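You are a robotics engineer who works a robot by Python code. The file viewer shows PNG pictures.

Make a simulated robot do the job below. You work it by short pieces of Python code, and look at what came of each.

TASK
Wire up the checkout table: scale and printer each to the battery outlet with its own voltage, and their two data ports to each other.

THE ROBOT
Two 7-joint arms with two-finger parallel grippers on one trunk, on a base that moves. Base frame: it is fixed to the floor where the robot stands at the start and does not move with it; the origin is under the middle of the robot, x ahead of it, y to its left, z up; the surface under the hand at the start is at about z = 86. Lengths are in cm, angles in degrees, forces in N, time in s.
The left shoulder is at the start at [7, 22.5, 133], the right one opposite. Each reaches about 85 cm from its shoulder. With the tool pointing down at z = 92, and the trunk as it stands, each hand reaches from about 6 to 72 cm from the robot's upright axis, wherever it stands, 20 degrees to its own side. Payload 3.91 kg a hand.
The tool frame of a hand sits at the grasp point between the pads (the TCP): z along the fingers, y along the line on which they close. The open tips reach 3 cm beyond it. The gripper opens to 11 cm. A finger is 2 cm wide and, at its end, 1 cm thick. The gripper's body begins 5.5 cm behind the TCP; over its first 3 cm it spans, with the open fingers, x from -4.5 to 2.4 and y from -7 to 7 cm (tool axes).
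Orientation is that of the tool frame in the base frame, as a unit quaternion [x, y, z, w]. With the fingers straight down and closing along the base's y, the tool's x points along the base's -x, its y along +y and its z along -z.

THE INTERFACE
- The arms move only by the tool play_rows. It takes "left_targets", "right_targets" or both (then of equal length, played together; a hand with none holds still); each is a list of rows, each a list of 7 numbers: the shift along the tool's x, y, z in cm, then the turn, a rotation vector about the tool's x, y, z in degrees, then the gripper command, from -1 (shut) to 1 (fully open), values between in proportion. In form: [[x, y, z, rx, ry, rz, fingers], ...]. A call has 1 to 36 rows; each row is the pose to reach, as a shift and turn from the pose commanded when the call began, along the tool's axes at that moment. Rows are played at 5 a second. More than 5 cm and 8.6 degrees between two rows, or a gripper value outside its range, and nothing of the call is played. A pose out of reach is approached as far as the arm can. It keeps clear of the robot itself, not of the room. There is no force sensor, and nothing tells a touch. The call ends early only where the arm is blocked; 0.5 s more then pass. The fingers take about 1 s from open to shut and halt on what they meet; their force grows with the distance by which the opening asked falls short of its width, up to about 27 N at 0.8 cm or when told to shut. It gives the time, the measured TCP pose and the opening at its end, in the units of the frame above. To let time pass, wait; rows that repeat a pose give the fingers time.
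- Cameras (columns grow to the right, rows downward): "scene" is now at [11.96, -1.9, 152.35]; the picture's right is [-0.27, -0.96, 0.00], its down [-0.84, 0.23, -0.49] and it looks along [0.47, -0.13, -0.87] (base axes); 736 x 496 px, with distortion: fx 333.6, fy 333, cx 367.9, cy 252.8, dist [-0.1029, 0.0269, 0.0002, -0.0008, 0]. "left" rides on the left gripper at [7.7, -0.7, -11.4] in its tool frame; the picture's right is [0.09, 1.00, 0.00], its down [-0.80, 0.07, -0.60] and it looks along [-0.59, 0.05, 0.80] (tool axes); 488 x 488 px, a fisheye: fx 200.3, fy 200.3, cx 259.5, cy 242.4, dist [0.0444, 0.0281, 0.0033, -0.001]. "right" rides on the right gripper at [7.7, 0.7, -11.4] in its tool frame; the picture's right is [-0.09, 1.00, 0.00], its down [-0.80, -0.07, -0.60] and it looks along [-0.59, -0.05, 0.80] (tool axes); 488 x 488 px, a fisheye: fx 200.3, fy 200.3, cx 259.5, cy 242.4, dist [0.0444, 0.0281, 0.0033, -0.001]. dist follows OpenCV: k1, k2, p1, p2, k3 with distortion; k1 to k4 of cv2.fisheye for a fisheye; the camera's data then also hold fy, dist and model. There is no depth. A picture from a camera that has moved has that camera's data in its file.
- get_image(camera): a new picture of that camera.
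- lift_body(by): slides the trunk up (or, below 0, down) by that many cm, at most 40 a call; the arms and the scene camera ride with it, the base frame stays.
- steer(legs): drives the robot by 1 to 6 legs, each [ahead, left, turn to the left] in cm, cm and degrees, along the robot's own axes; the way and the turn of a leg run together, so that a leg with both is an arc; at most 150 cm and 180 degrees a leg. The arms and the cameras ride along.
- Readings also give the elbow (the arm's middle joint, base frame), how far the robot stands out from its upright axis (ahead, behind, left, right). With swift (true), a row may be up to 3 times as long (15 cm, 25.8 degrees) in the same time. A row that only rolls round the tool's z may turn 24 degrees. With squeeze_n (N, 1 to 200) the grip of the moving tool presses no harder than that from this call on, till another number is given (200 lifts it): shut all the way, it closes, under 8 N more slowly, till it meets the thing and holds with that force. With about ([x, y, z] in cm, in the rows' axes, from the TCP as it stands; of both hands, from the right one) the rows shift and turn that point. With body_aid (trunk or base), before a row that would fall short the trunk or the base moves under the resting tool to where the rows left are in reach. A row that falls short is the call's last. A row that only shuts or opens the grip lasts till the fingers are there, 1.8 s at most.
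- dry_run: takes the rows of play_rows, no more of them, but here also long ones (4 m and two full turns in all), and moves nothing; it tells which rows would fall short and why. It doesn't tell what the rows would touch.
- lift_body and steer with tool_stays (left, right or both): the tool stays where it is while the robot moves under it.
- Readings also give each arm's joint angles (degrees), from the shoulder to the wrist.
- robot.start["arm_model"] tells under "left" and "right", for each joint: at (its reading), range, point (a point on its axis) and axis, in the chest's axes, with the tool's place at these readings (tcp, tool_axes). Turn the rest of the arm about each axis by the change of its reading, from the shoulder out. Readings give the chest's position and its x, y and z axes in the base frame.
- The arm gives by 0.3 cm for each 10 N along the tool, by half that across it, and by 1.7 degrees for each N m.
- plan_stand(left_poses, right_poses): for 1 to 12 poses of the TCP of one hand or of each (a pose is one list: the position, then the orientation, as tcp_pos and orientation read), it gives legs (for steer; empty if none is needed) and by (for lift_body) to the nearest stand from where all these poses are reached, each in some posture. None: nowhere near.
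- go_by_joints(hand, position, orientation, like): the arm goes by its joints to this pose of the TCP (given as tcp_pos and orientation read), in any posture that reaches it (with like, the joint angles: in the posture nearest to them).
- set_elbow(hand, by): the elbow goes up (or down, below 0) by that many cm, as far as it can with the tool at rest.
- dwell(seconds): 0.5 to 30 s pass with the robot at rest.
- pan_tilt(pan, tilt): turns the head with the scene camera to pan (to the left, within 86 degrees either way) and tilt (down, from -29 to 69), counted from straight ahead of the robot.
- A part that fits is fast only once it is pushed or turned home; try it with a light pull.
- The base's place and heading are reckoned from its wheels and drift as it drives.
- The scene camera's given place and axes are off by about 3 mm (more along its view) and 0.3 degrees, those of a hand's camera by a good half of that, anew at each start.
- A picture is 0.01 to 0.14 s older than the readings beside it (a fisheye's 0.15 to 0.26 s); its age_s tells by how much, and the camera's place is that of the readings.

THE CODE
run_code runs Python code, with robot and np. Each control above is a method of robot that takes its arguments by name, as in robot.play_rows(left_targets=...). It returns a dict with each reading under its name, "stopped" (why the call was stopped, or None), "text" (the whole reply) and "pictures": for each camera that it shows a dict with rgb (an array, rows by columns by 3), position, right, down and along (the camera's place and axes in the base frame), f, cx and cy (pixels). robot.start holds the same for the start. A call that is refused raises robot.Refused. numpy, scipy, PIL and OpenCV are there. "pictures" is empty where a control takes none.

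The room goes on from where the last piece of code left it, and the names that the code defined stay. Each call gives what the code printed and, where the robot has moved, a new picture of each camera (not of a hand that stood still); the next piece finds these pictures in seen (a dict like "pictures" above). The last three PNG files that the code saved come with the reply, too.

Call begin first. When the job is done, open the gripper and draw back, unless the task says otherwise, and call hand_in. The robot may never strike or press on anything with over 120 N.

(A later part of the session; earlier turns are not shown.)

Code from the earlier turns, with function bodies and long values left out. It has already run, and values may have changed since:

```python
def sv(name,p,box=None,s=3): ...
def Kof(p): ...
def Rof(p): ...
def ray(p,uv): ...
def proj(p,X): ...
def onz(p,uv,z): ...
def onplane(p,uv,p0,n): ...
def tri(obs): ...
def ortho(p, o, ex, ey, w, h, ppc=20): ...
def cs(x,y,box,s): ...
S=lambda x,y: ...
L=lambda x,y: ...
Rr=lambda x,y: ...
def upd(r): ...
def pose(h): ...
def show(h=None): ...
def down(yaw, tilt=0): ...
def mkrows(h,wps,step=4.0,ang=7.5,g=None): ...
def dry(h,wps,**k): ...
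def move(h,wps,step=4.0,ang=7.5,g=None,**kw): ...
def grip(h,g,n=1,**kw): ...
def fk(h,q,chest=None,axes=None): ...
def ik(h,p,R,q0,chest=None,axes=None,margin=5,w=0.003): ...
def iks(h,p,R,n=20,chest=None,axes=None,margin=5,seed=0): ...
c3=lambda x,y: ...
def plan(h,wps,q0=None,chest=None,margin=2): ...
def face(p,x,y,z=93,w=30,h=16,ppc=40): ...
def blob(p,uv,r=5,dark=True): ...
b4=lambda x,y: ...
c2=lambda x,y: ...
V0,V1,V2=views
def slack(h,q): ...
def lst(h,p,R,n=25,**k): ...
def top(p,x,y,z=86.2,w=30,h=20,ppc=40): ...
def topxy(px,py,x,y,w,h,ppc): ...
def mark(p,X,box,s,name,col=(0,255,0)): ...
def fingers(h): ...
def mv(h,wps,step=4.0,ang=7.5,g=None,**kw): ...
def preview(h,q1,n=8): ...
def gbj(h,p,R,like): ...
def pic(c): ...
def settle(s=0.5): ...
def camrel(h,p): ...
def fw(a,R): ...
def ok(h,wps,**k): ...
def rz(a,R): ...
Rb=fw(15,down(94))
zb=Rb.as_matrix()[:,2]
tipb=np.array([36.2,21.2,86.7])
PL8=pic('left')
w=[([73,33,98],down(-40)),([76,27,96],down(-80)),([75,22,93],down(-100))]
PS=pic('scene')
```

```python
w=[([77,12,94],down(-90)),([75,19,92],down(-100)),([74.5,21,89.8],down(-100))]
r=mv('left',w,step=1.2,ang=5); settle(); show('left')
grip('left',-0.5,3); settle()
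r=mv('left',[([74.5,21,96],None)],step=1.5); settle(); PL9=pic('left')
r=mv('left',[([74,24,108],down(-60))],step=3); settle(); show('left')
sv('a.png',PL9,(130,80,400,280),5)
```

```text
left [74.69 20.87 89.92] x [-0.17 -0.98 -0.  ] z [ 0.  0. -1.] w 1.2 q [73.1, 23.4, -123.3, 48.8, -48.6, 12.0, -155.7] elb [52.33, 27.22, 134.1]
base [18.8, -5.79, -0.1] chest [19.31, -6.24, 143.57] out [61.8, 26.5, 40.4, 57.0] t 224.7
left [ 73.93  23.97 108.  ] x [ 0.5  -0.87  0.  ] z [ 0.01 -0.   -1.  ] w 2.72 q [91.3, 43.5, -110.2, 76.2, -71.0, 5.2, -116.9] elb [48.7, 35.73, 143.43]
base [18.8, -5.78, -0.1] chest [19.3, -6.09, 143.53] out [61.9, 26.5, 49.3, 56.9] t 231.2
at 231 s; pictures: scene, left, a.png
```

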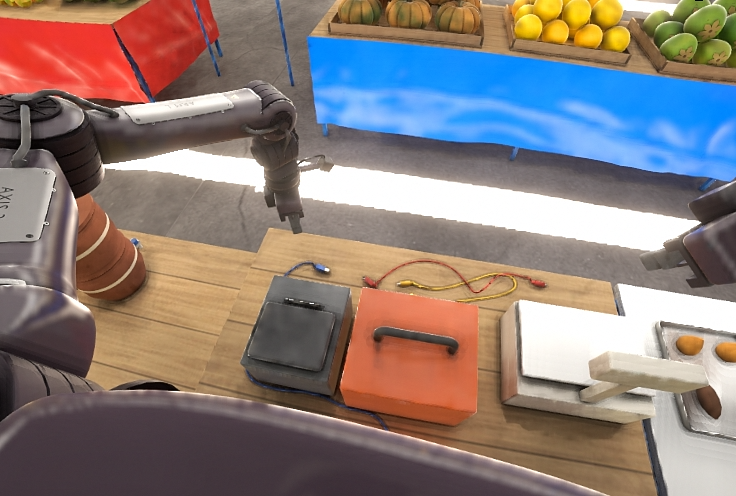

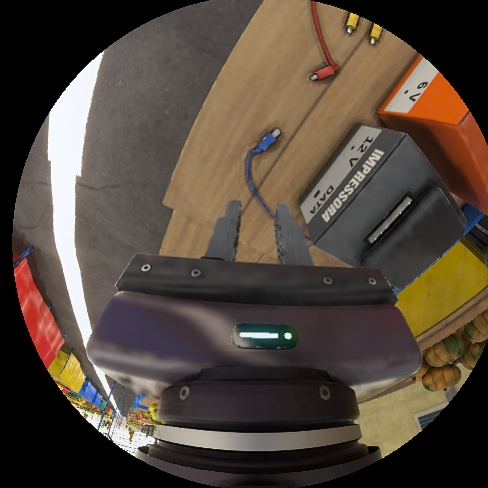

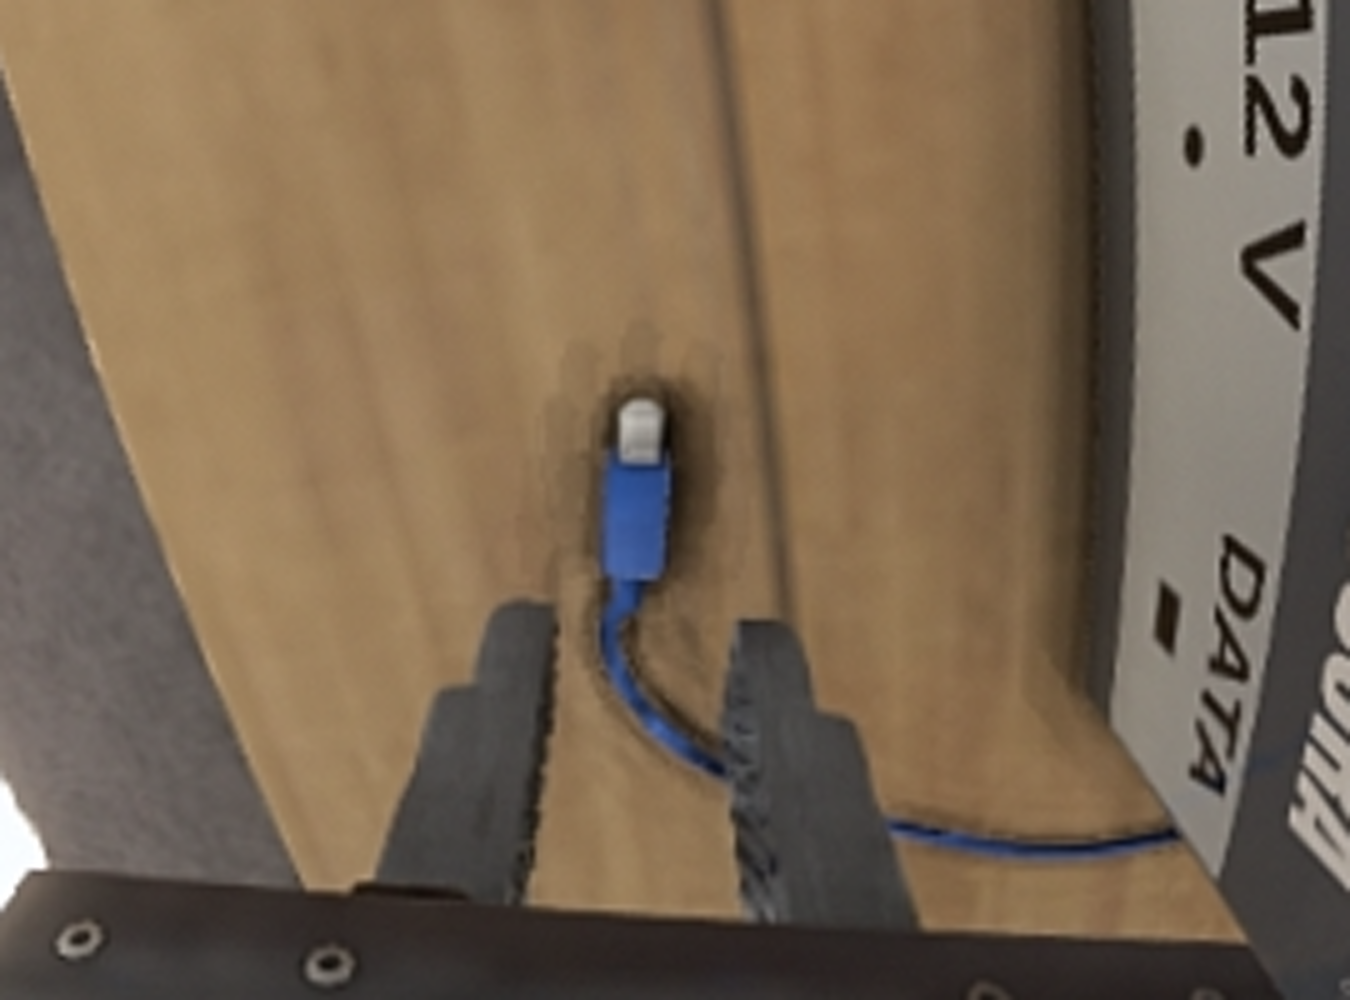

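```python
r=mv('left',[([62,32,114],down(10))],step=3)
r=upd(robot.steer(legs=[[-9,0,0]]))
w=[([42,32,114],down(80)),([35,25,108],down(92))]
print(ok('left',w)); r=mv('left',w,step=3); settle(); show('left')
PL10=pic('left'); sv('a.png',top(PL10,38,20,86.7,44,30,30),None,1)
```

```text
left hand would fall short: row 10 (row 10: joint 5 at its end (1 is at the shoulder); short by 0.9 cm and 6.0 degrees; another posture of the arm reaches the last pose; with body_aid the robot looks for a place from which the rows are in reach)
Traceback (most recent call last):
  File "code48", line 5, in <module>
    print(ok('left',w)); r=mv('left',w,step=3); settle(); show('left')
                           ~~^^^^^^^^^^^^^^^^^
  File "code22", line 4, in mv
    if 'every row is in reach' not in t: raise Exception(t)
                                         ^^^^^^^^^^^^^^^^^^
Exception: left hand would fall short: row 10 (row 10: joint 5 at its end (1 is at the shoulder); short by 0.9 cm and 6.0 degrees; another posture of the arm reaches the last pose; with body_aid the robot looks for a place from which the rows are in reach)
at 235 s; pictures: scene, right, left
```

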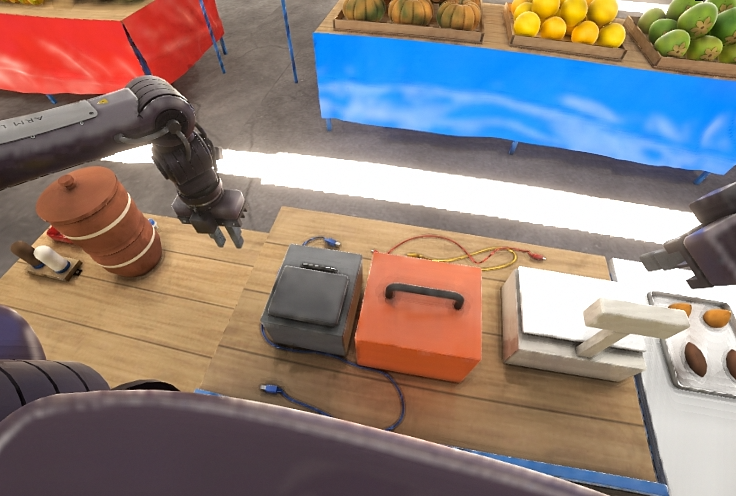

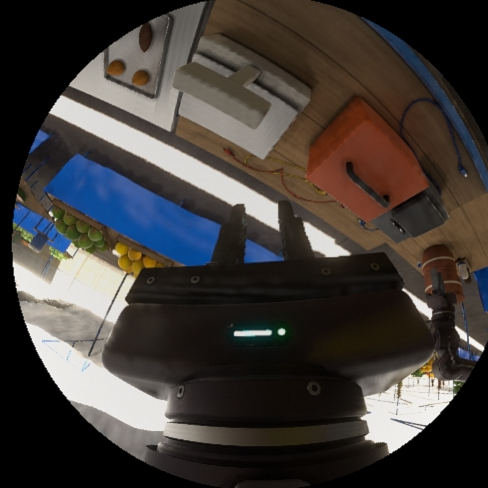

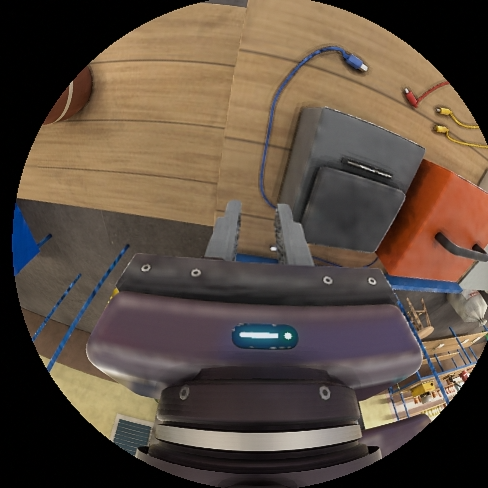

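```python
w=[([46,34,104],down(15)),([37,32,101],down(60)),([32.6,22,96],down(98))]
print(ok('left',w)); r=mv('left',w,step=3,g=-0.45); settle(); show('left')
PL10=pic('left'); sv('a.png',top(PL10,33,21,86.7,16,16,60),None,1)
```

```text
every row is in reach
left [32.92 22.07 96.02] x [-0.14  0.99  0.  ] z [-0.  0. -1.] w 3.01 q [71.8, 74.1, -125.7, 125.8, -45.2, -32.5, 47.4] elb [25.48, 44.68, 139.45]
base [10.01, -6.04, 0.3] chest [10.18, -6.16, 143.59] out [43.2, 26.5, 58.3, 56.8] t 239.8
at 240 s; pictures: scene, right, left, a.png
```

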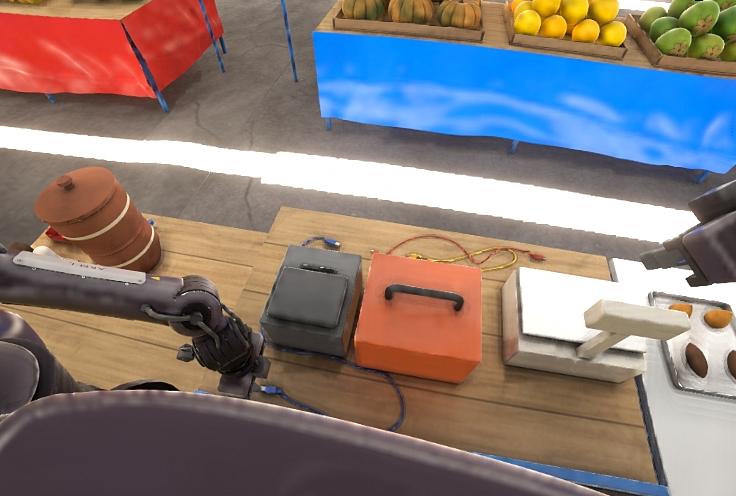

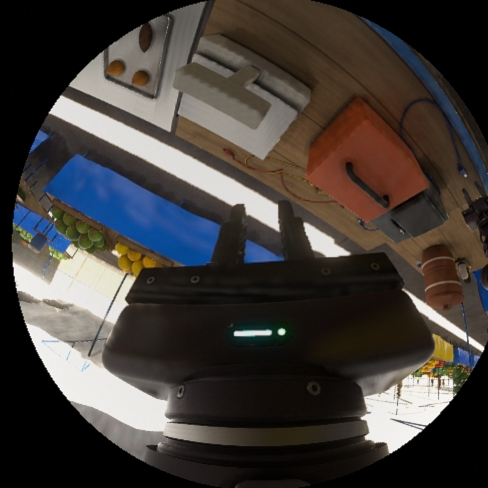

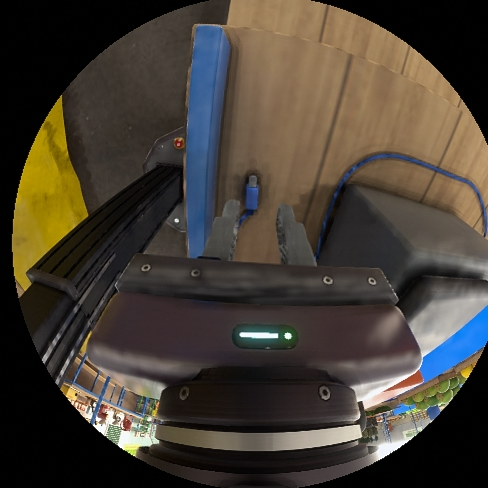

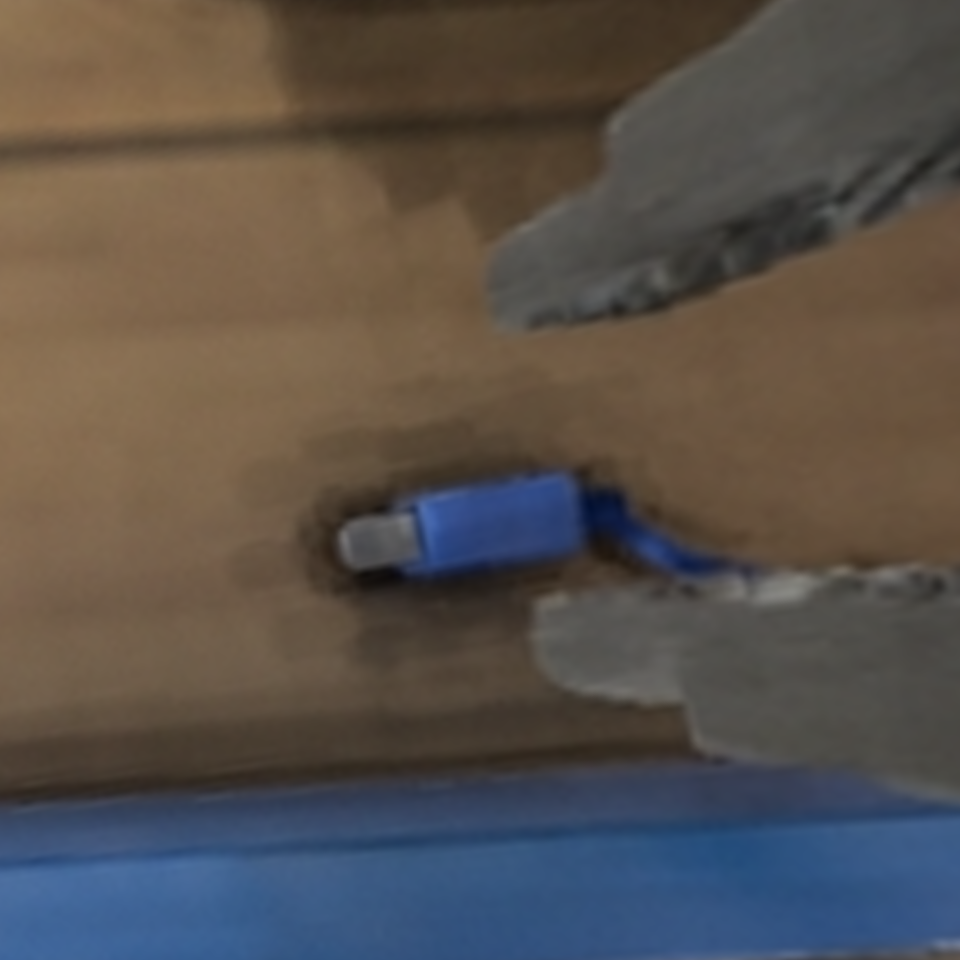

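```python
r=mv('left',[([32.25,20.7,93],down(99)),([32.25,20.7,89.25],down(99))],step=1,g=-0.5); settle(); show('left')
grip('left',-1,2); settle(); show('left')
r=mv('left',[([32.5,22,96],down(95)),([36,33,99],down(55)),([46,35.5,99],down(10))],step=1.6,ang=5); settle(); show('left')
r=mv('left',[([58,35.5,99],down(0))],step=1.6,ang=5); settle(); show('left')
PS=pic('scene'); sv('a.png',PS,(150,150,570,460),3.5)
```

```text
left [32.16 20.69 89.07] x [-0.16  0.99 -0.  ] z [ 0. -0. -1.] w 2.79 q [58.6, 64.3, -123.3, 114.4, -33.0, -34.2, 44.7] elb [28.36, 42.92, 135.06]
base [10.01, -6.04, 0.3] chest [10.03, -6.25, 143.61] out [43.2, 26.5, 56.5, 56.9] t 242.3
left [32.16 20.67 89.02] x [-0.16  0.99 -0.  ] z [ 0. -0. -1.] w 1.2 q [58.5, 64.1, -123.3, 114.3, -33.1, -34.2, 44.8] elb [28.25, 42.79, 135.05]
base [10.01, -6.04, 0.3] chest [10.04, -6.25, 143.61] out [43.2, 26.5, 56.4, 56.9] t 243.7
left [46.12 35.45 99.05] x [ 0.99  0.17 -0.  ] z [-0. -0. -1.] w 1.2 q [77.0, 77.9, -111.7, 101.3, -56.7, -9.0, -59.0] elb [24.48, 45.61, 141.57]
base [10.01, -6.04, 0.3] chest [10.17, -6.0, 143.94] out [46.8, 26.5, 58.1, 56.8] t 250.0
left [57.98 35.33 99.07] x [1.   0.01 0.  ] z [-0.  0. -1.] w 1.2 q [80.5, 58.1, -112.4, 76.4, -59.2, 1.7, -70.1] elb [33.86, 40.86, 140.13]
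base [10.0, -6.04, 0.3] chest [10.33, -6.06, 143.82] out [58.7, 26.5, 54.1, 56.9] t 252.6
at 253 s; pictures: scene, left, a.png
```

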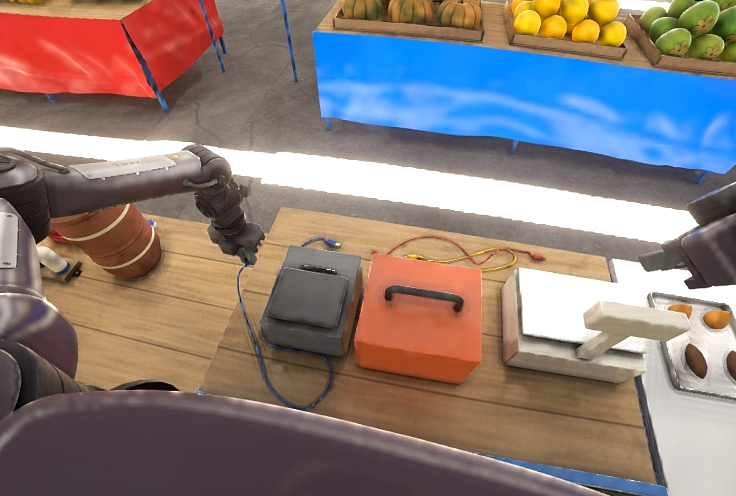

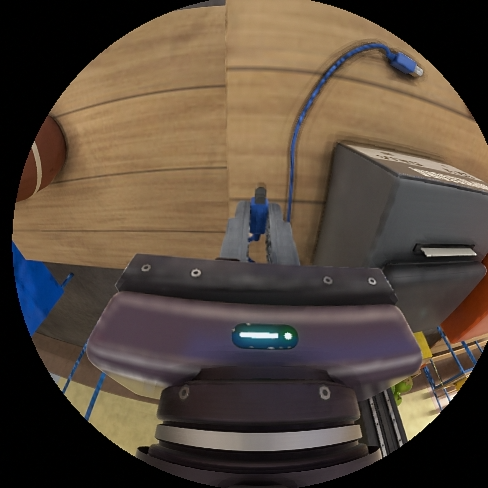

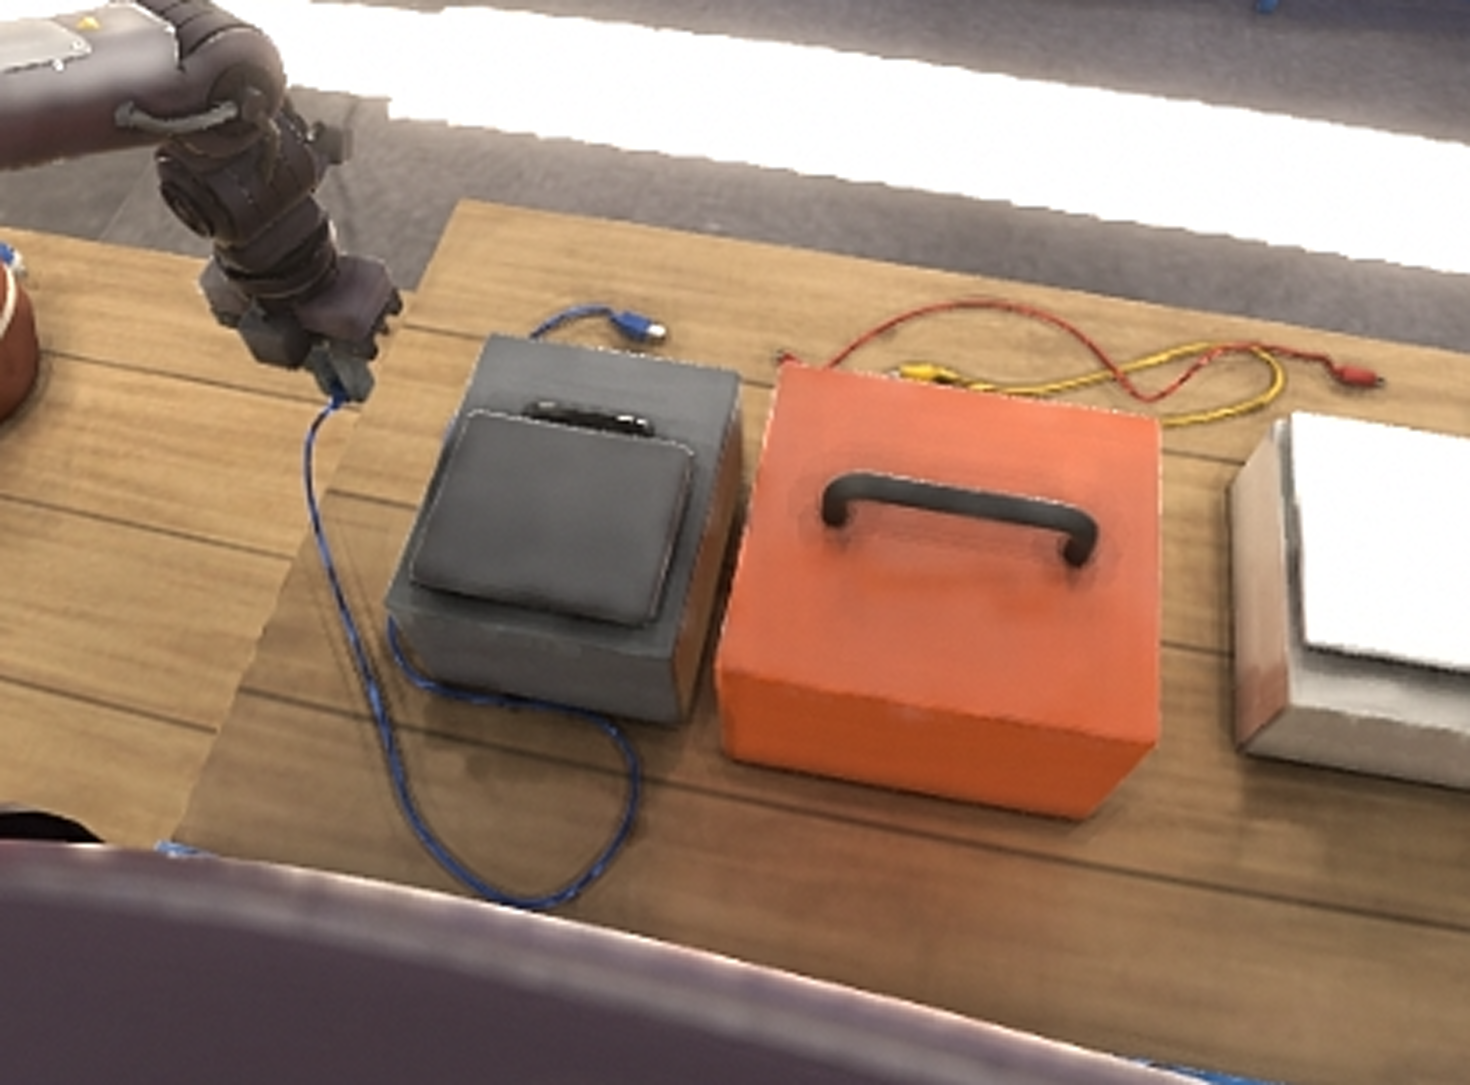

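```python
r=upd(robot.steer(legs=[[9,0,0]])); r=upd(robot.lift_body(by=-6,tool_stays='left')); show()
w=[([77,34,98],down(-30)),([81,27,96],down(-75)),([81,15,94],down(-90)),([80.5,22,91],down(-95))]
plan('left',w); print(ok('left',w))
r=mv('left',w,step=1.5,ang=5); settle(); show('left')
PS=pic('scene'); sv('a.png',PS,(150,150,570,460),3.5)
```

```text
left [66.75 35.59 99.03] x [ 1.  0. -0.] z [-0.  0. -1.] w 1.2 q [87.9, 62.4, -110.9, 82.8, -67.2, 1.6, -69.0] elb [41.11, 42.28, 136.43]
right [ 58.73 -31.8  130.03] x [-0.69 -0.64 -0.32] z [ 0.42  0.   -0.91] w 2.5 q [157.3, 68.5, -123.0, 137.0, -84.2, 14.8, 115.2] elb [31.68, -55.82, 148.99]
base [18.54, -5.98, 0.4] chest [19.13, -6.1, 137.91] out [58.7, 26.5, 55.1, 56.9] t 256.2
[77 34 98] [  88.   37. -122.   50.  -62.   19. -102.] 0.0 elb [ 50.32  33.45 135.99] j5 [ 76.22  31.63 124.07] j6 [ 77.    33.99 117.  ]
[81 27 96] [  87.   21. -138.   41.  -52.   33. -133.] 0.0 elb [ 53.92  26.04 135.1 ] j5 [ 78.81  23.57 121.3 ] j6 [ 81.  27. 115.]
[81 15 94] [  86.    9. -138.   42.  -50.   30. -134.] 0.0 elb [ 55.15  20.24 134.25] j5 [ 78.28  12.34 119.46] j6 [ 81.  15. 113.]
[80.5 22.  91. ] [  82.   14. -142.   39.  -44.   33. -143.] 0.0 elb [ 54.43  22.75 132.37] j5 [ 77.72  18.97 116.27] j6 [ 80.5  22.  110. ]
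every row is in reach
left [80.61 21.98 91.06] x [-0.09 -1.   -0.  ] z [ 0.  0. -1.] w 1.2 q [81.0, 15.6, -135.0, 37.8, -49.6, 28.6, -148.6] elb [54.14, 23.47, 132.28]
base [18.54, -5.98, 0.4] chest [19.28, -6.1, 137.92] out [67.9, 26.5, 36.6, 57.0] t 264.3
at 264 s; pictures: scene, right, left, a.png
```

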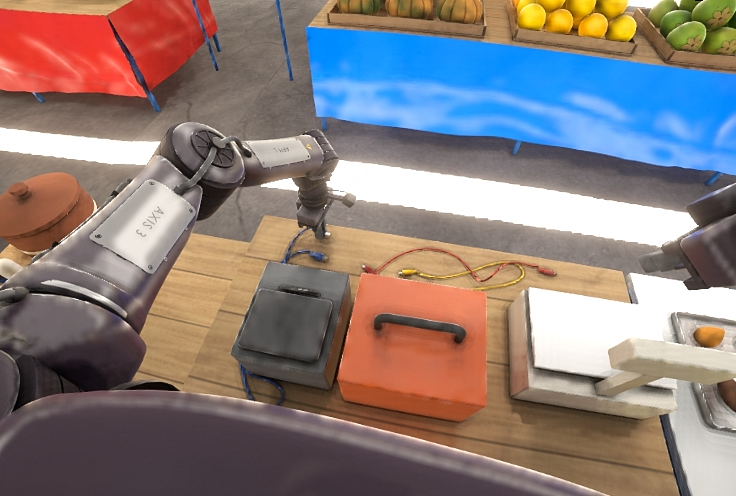

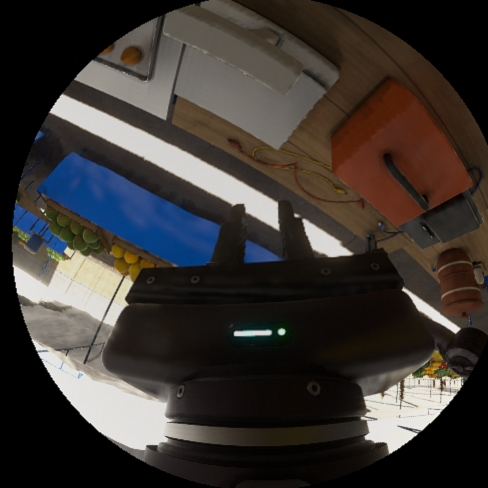

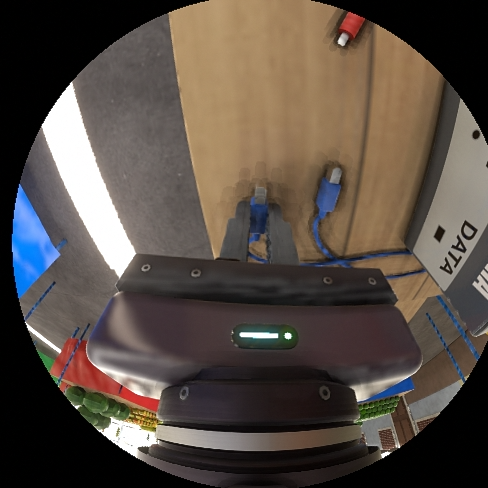

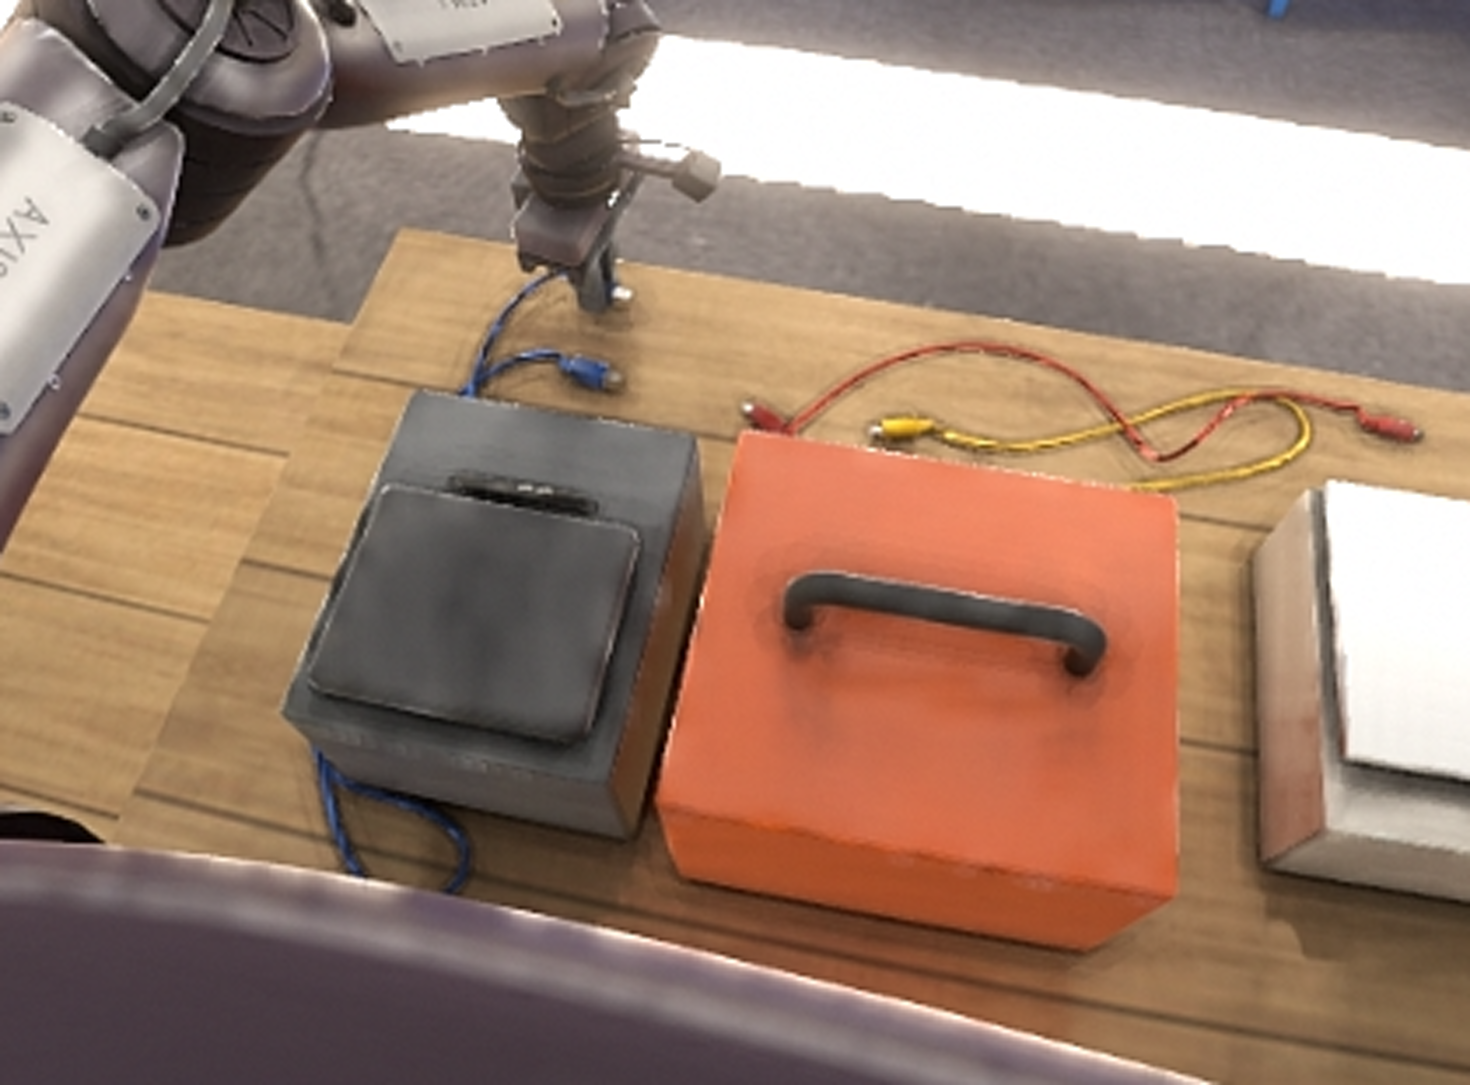

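```python
r=mv('left',[([80.3,22.5,89.3],down(-95))],step=0.8); settle()
grip('left',-0.5,3); settle()
r=mv('left',[([80.3,22.5,96],None)],step=1.5); settle(); PL11=pic('left')
r=mv('left',[([76,25,108],down(-50)),([62,26,120],down(10))],step=3); settle(); show('left')
PL12=pic('left')
r=upd(robot.steer(legs=[[-22,0,0]])); show()
sv('a.png',PL11,(130,80,450,300),4)
```

```text
left [ 61.89  25.96 119.96] x [0.98 0.18 0.01] z [ 0.01 -0.   -1.  ] w 2.81 q [134.2, 61.8, -127.7, 112.4, -84.7, 18.7, -35.2] elb [37.4, 42.37, 147.78]
base [18.54, -5.98, 0.4] chest [19.01, -5.96, 137.81] out [53.5, 26.5, 56.0, 56.9] t 274.3
left [ 39.83  25.75 120.13] x [0.98 0.18 0.01] z [ 0.01 -0.   -1.  ] w 2.81 q [134.2, 61.8, -127.7, 112.3, -84.6, 18.6, -35.3] elb [15.61, 41.95, 147.71]
right [ 36.83 -31.96 130.13] x [-0.69 -0.64 -0.33] z [ 0.43  0.   -0.9 ] w 2.5 q [157.4, 68.3, -122.8, 136.9, -84.3, 15.1, 115.3] elb [10.0, -56.09, 149.1]
base [-3.1, -6.32, 0.4] chest [-3.0, -6.22, 137.69] out [53.3, 26.5, 56.0, 56.9] t 276.6
at 277 s; pictures: scene, right, left, a.png
```

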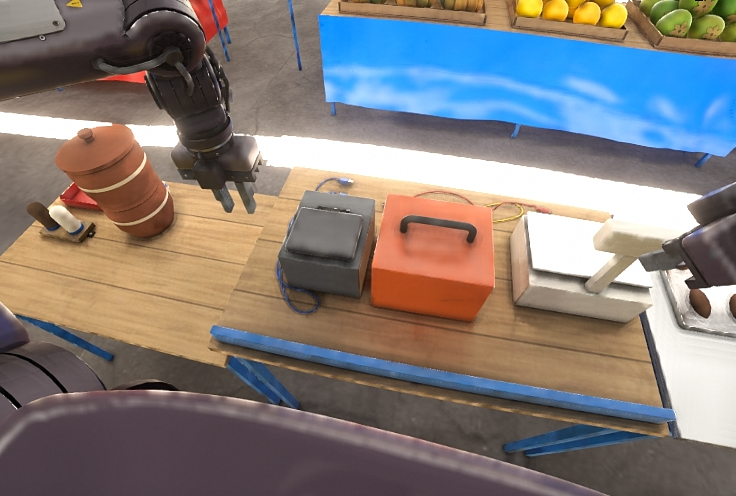

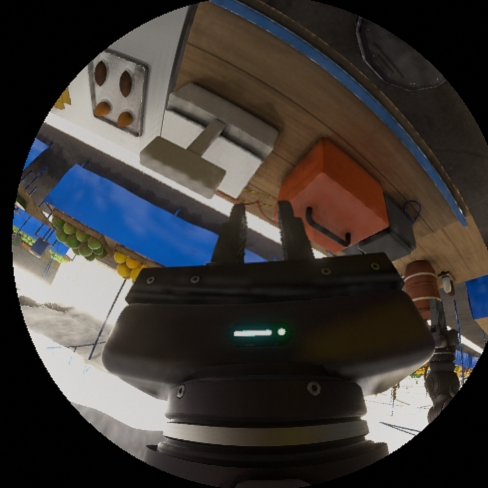

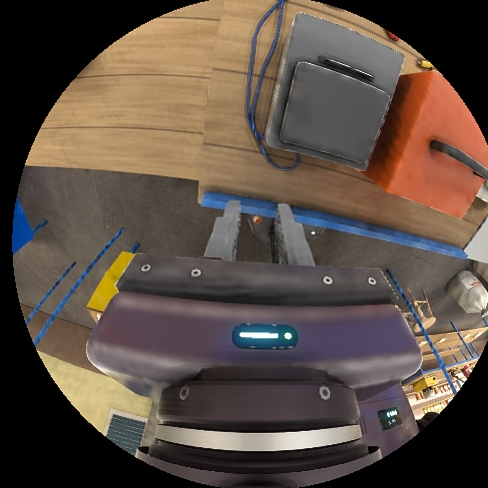

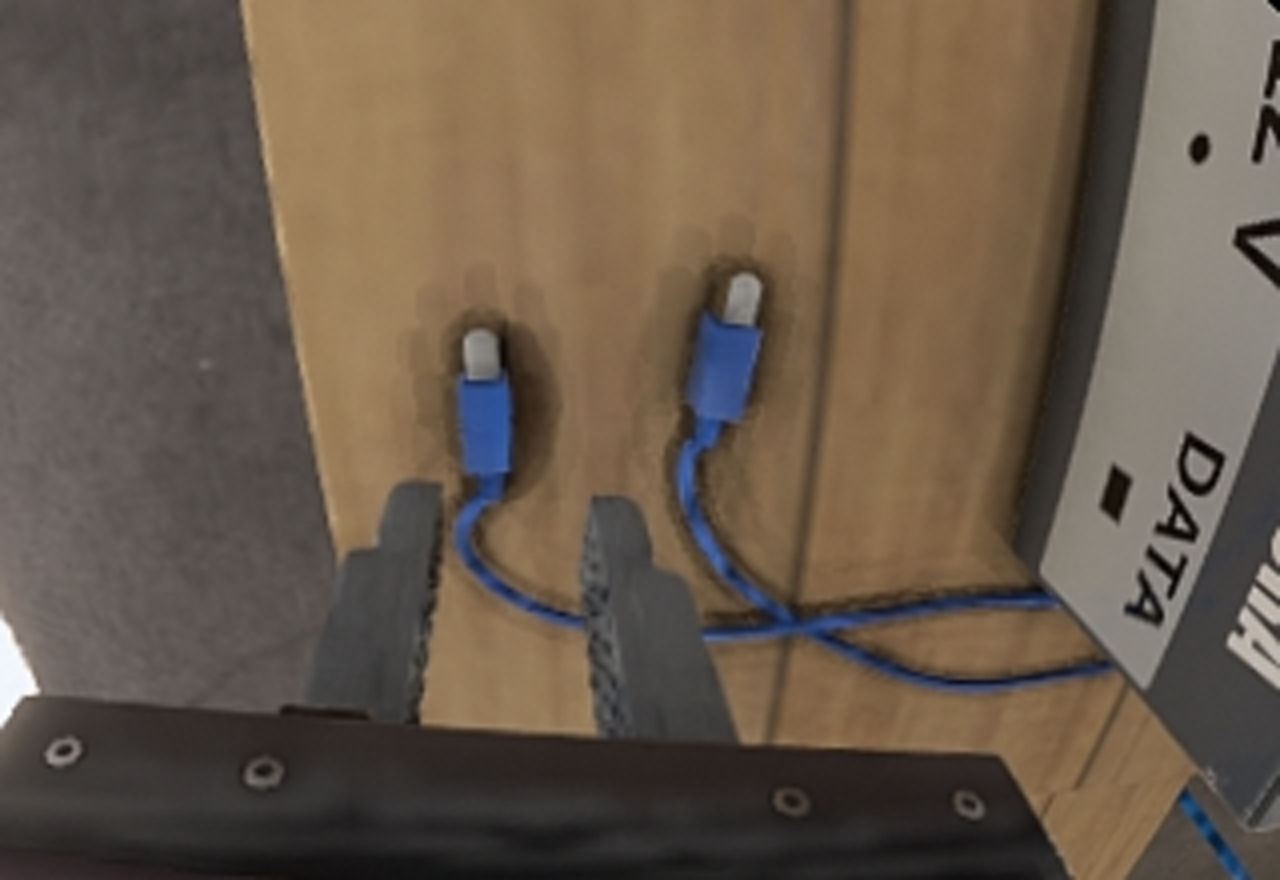

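```python
r=upd(robot.lift_body(by=5))
wl=[([42,12,132],down(60,0))]
wr=[([42,-22,134],fw(10,down(-150)))]
plan('left',wl); plan('right',wr); print(ok('left',wl)); print(ok('right',wr))
upd(robot.pan_tilt(pan=-86,tilt=38)); V3=pic('scene'); sv('a.png',V3,None,2); show()
```

```text
[ 42  12 132] [ 134.   38. -118.  107.  -82.   33.   33.] 0.0 elb [ 22.1   33.49 159.56] j5 [ 38.4   10.14 157.3 ] j6 [ 42.02  11.99 151.  ]
[ 42 -22 134] [ 140.   39. -118.  115.  -77.   28.  132.] 0.0 elb [ 20.51 -45.83 161.29] j5 [ 34.29 -20.94 158.68] j6 [ 38.7  -22.   152.71]
every row is in reach
every row is in reach
left [ 40.06  25.8  124.85] x [0.98 0.18 0.  ] z [ 0. -0. -1.] w 2.81 q [134.1, 61.9, -127.5, 112.4, -84.8, 18.6, -35.3] elb [15.56, 41.98, 152.91]
right [ 37.07 -31.97 135.1 ] x [-0.69 -0.64 -0.32] z [ 0.42  0.   -0.91] w 2.5 q [157.5, 68.3, -123.0, 136.9, -84.2, 15.1, 115.3] elb [10.03, -55.83, 154.03]
base [-3.08, -6.32, 0.4] chest [-2.6, -6.23, 142.91] out [53.5, 26.5, 56.0, 56.9] t 280.0
at 280 s; pictures: scene, right, left, a.png
```

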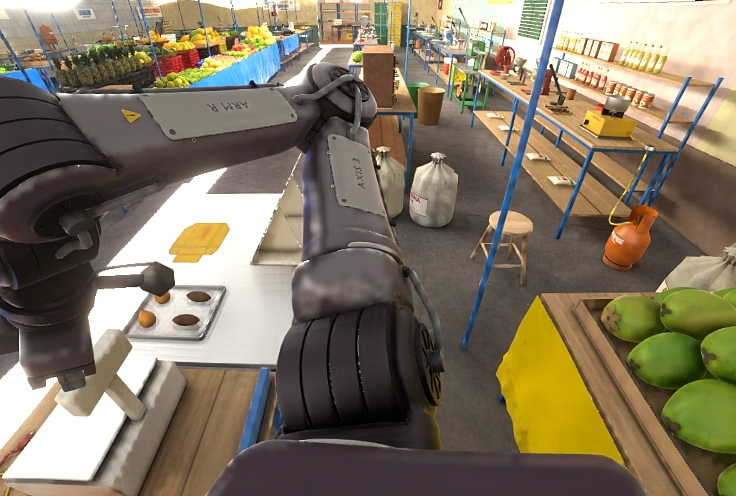

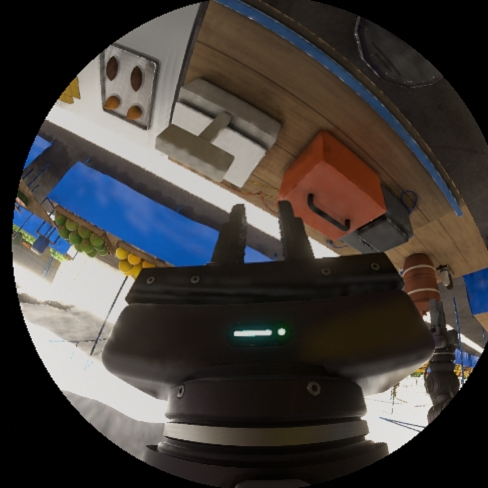

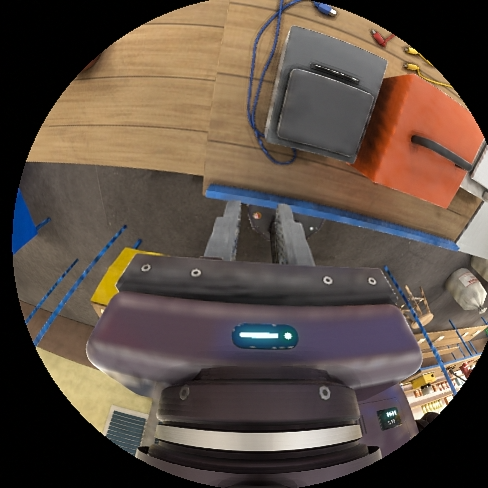

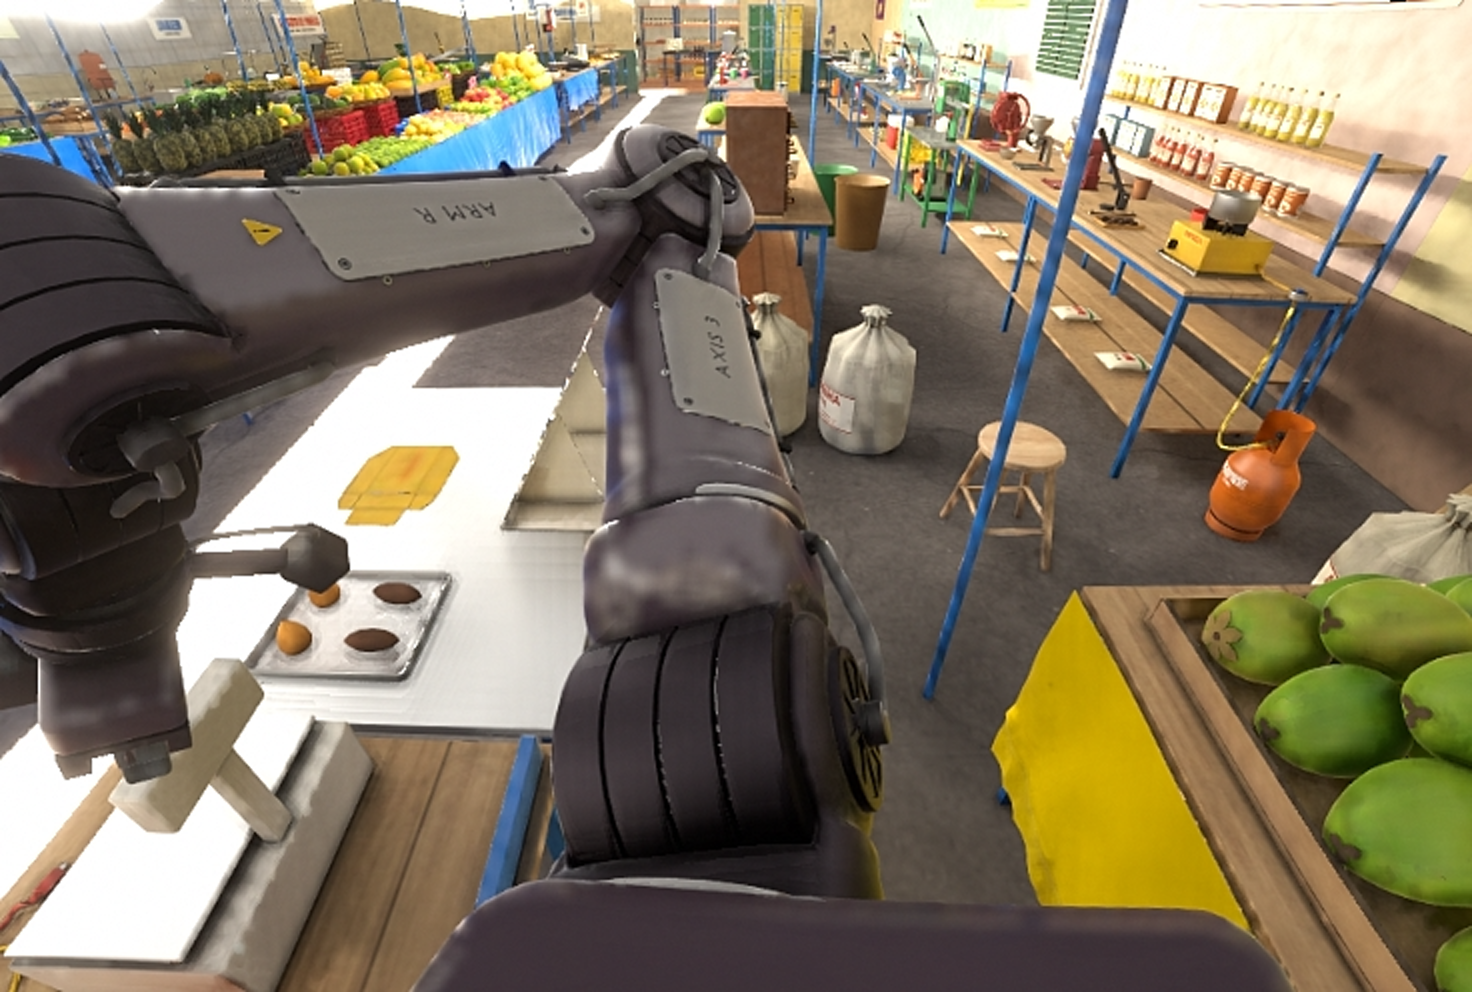

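```python
print('sign top',tri([(V2,c2(942,298)),(V3,c2(602,308))]))
for n,uv in dict(pole=(928,697),sack1=(865,455),sack2=(785,436),stool=(943,518),stool2=(1045,568),yellow=(993,748),nextleg=(815,385)).items(): print(n,onz(V3,c2(*uv),0))
print('white end',onz(V3,c2(415,387),85.5),onz(V3,c2(560,387),85.5))
r=mv('left',[([42,12,136],down(60,0))]); r=mv('right',[([44,-22,140],fw(15,down(-150)))]); show()
r=upd(robot.steer(legs=[[-3,-70,0]])); print(r['text'][:80]); show()
V4=pic('scene'); sv('a.png',V4,None,2)
```

```text
sign top (array([  39.91, -142.15,  114.68]), [0.35, 0.36])
pole [ -45.33 -138.01    0.  ]
sack1 [ -35.85 -267.73    0.  ]
sack2 [   0.35 -280.67    0.  ]
stool [ -63.74 -224.8     0.  ]
stool2 [ -97.26 -198.07    0.  ]
yellow [ -61.47 -121.55   -0.  ]
nextleg [ -14.53 -333.02    0.  ]
white end [  97.72 -160.05   85.5 ] [  59.25 -162.21   85.5 ]
left [ 41.73  11.9  136.18] x [0.5  0.87 0.  ] z [ 0. -0. -1.] w 2.81 q [147.5, 33.4, -127.2, 107.0, -76.7, 43.0, 32.6] elb [18.39, 31.61, 163.99]
right [ 44.04 -21.64 140.33] x [-0.84 -0.5  -0.22] z [ 0.26 -0.   -0.97] w 2.5 q [149.3, 35.2, -119.1, 109.6, -77.2, 32.3, 129.3] elb [17.95, -44.36, 164.22]
base [-3.09, -6.32, 0.4] chest [-2.64, -6.32, 142.8] out [51.1, 26.5, 45.3, 46.0] t 283.8
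t: 288.2
left_tcp_pos: [39.23, -57.27, 136.1]
left_orientation: [0.865, 0.501, 0
left [ 39.23 -57.27 136.1 ] x [ 0.5   0.87 -0.  ] z [ 0. -0. -1.] w 2.81 q [147.4, 33.4, -127.2, 106.9, -76.7, 43.0, 32.6] elb [15.61, -38.07, 163.97]
right [ 41.42 -90.99 140.16] x [-0.83 -0.5  -0.23] z [ 0.26  0.   -0.97] w 2.5 q [149.3, 35.3, -119.1, 109.8, -77.1, 32.2, 129.3] elb [15.62, -114.05, 164.46]
base [-5.69, -75.69, 0.5] chest [-5.18, -75.57, 142.73] out [51.1, 26.5, 45.5, 45.8] t 288.2
at 288 s; pictures: scene, right, left, a.png
```

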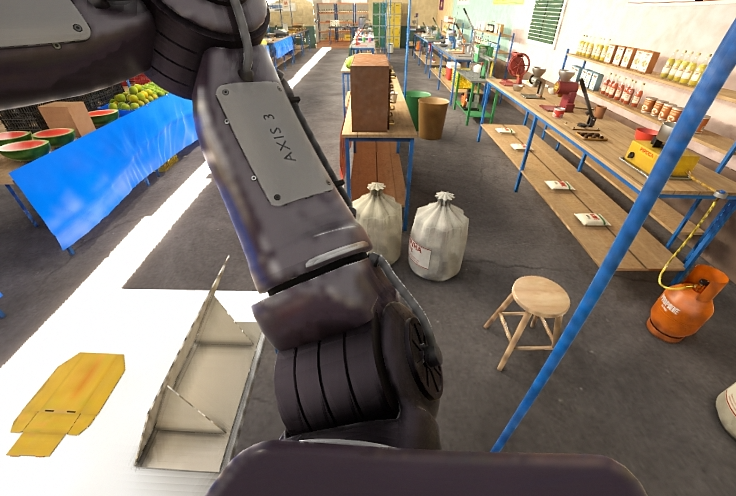

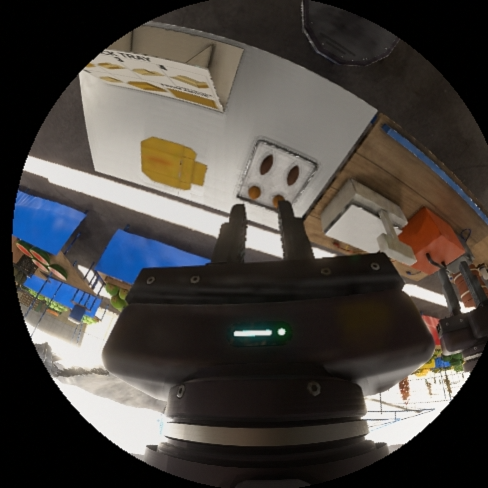

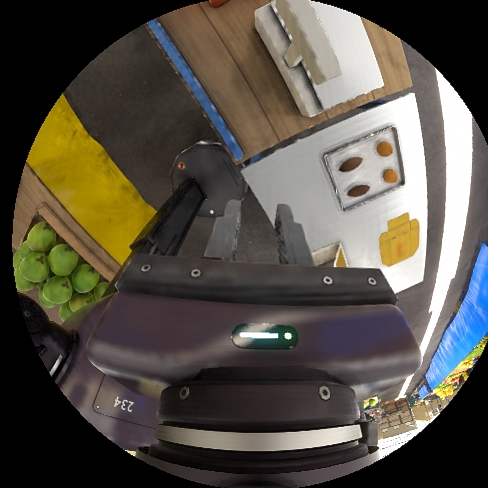

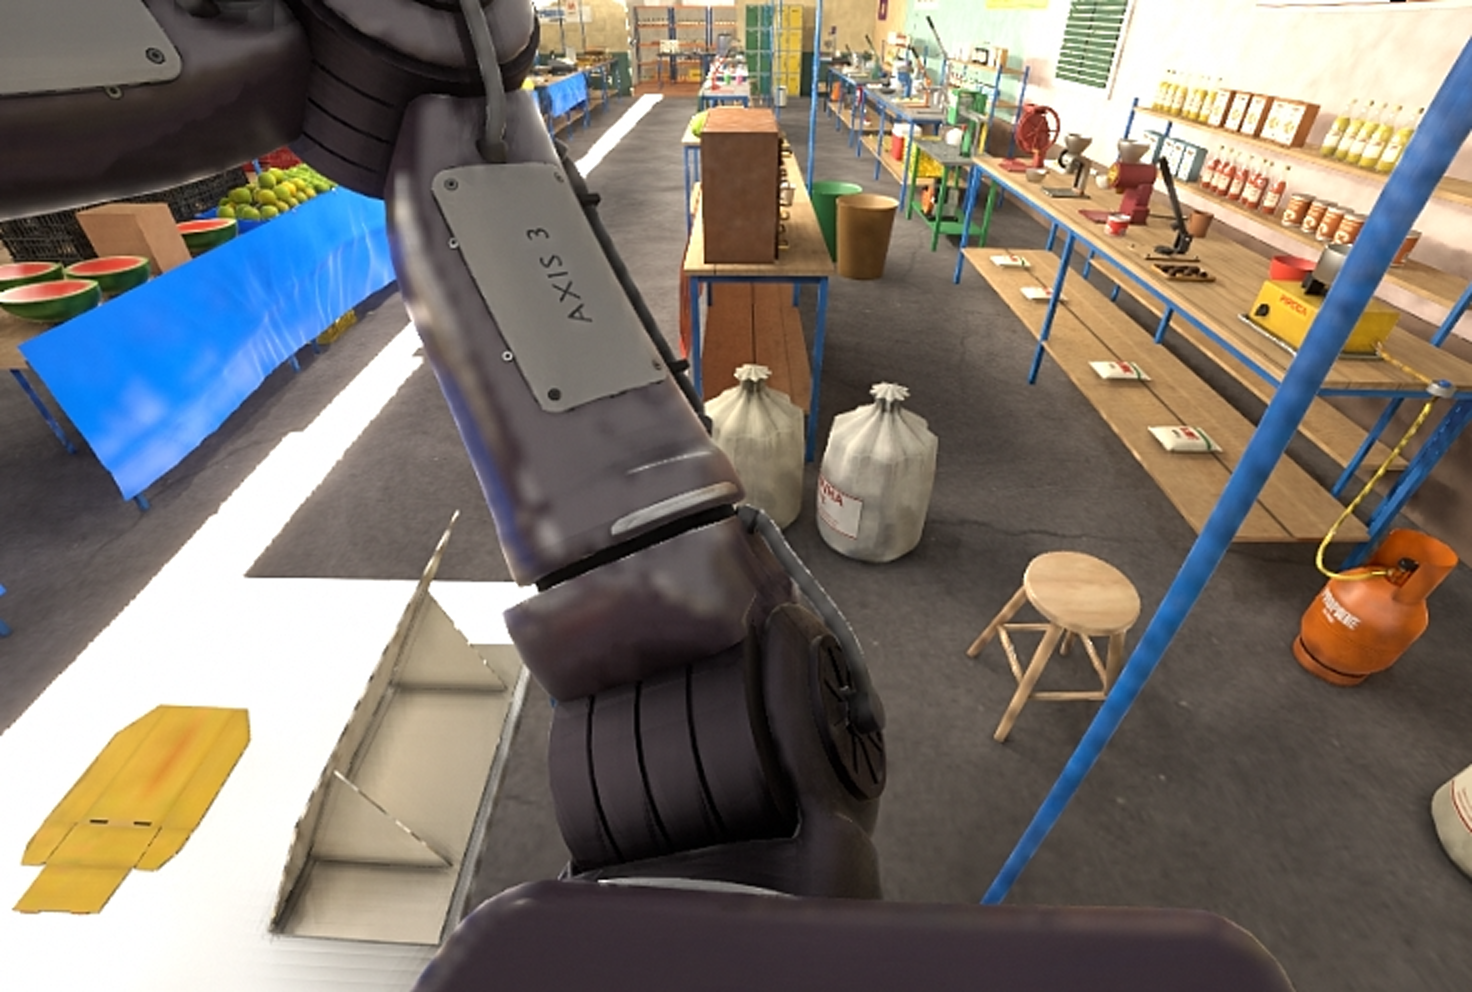

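```python
r=upd(robot.steer(legs=[[1,-137,0]])); show()
upd(robot.pan_tilt(pan=10,tilt=50)); V5=pic('scene'); sv('a.png',V5,None,2)
```

```text
left [  43.06 -193.41  136.18] x [ 0.48  0.88 -0.  ] z [ 0. -0. -1.] w 2.81 q [147.4, 33.4, -127.2, 106.9, -76.7, 43.0, 32.6] elb [19.59, -174.36, 163.93]
right [  45.76 -227.22  140.22] x [-0.83 -0.52 -0.22] z [ 0.26  0.   -0.97] w 2.5 q [149.3, 35.3, -119.1, 109.7, -77.1, 32.2, 129.3] elb [20.31, -250.37, 164.31]
base [-1.73, -213.23, 1.3] chest [-1.03, -212.58, 142.8] out [51.1, 26.5, 45.4, 45.8] t 296.1
at 298 s; pictures: scene, right, left, a.png
```

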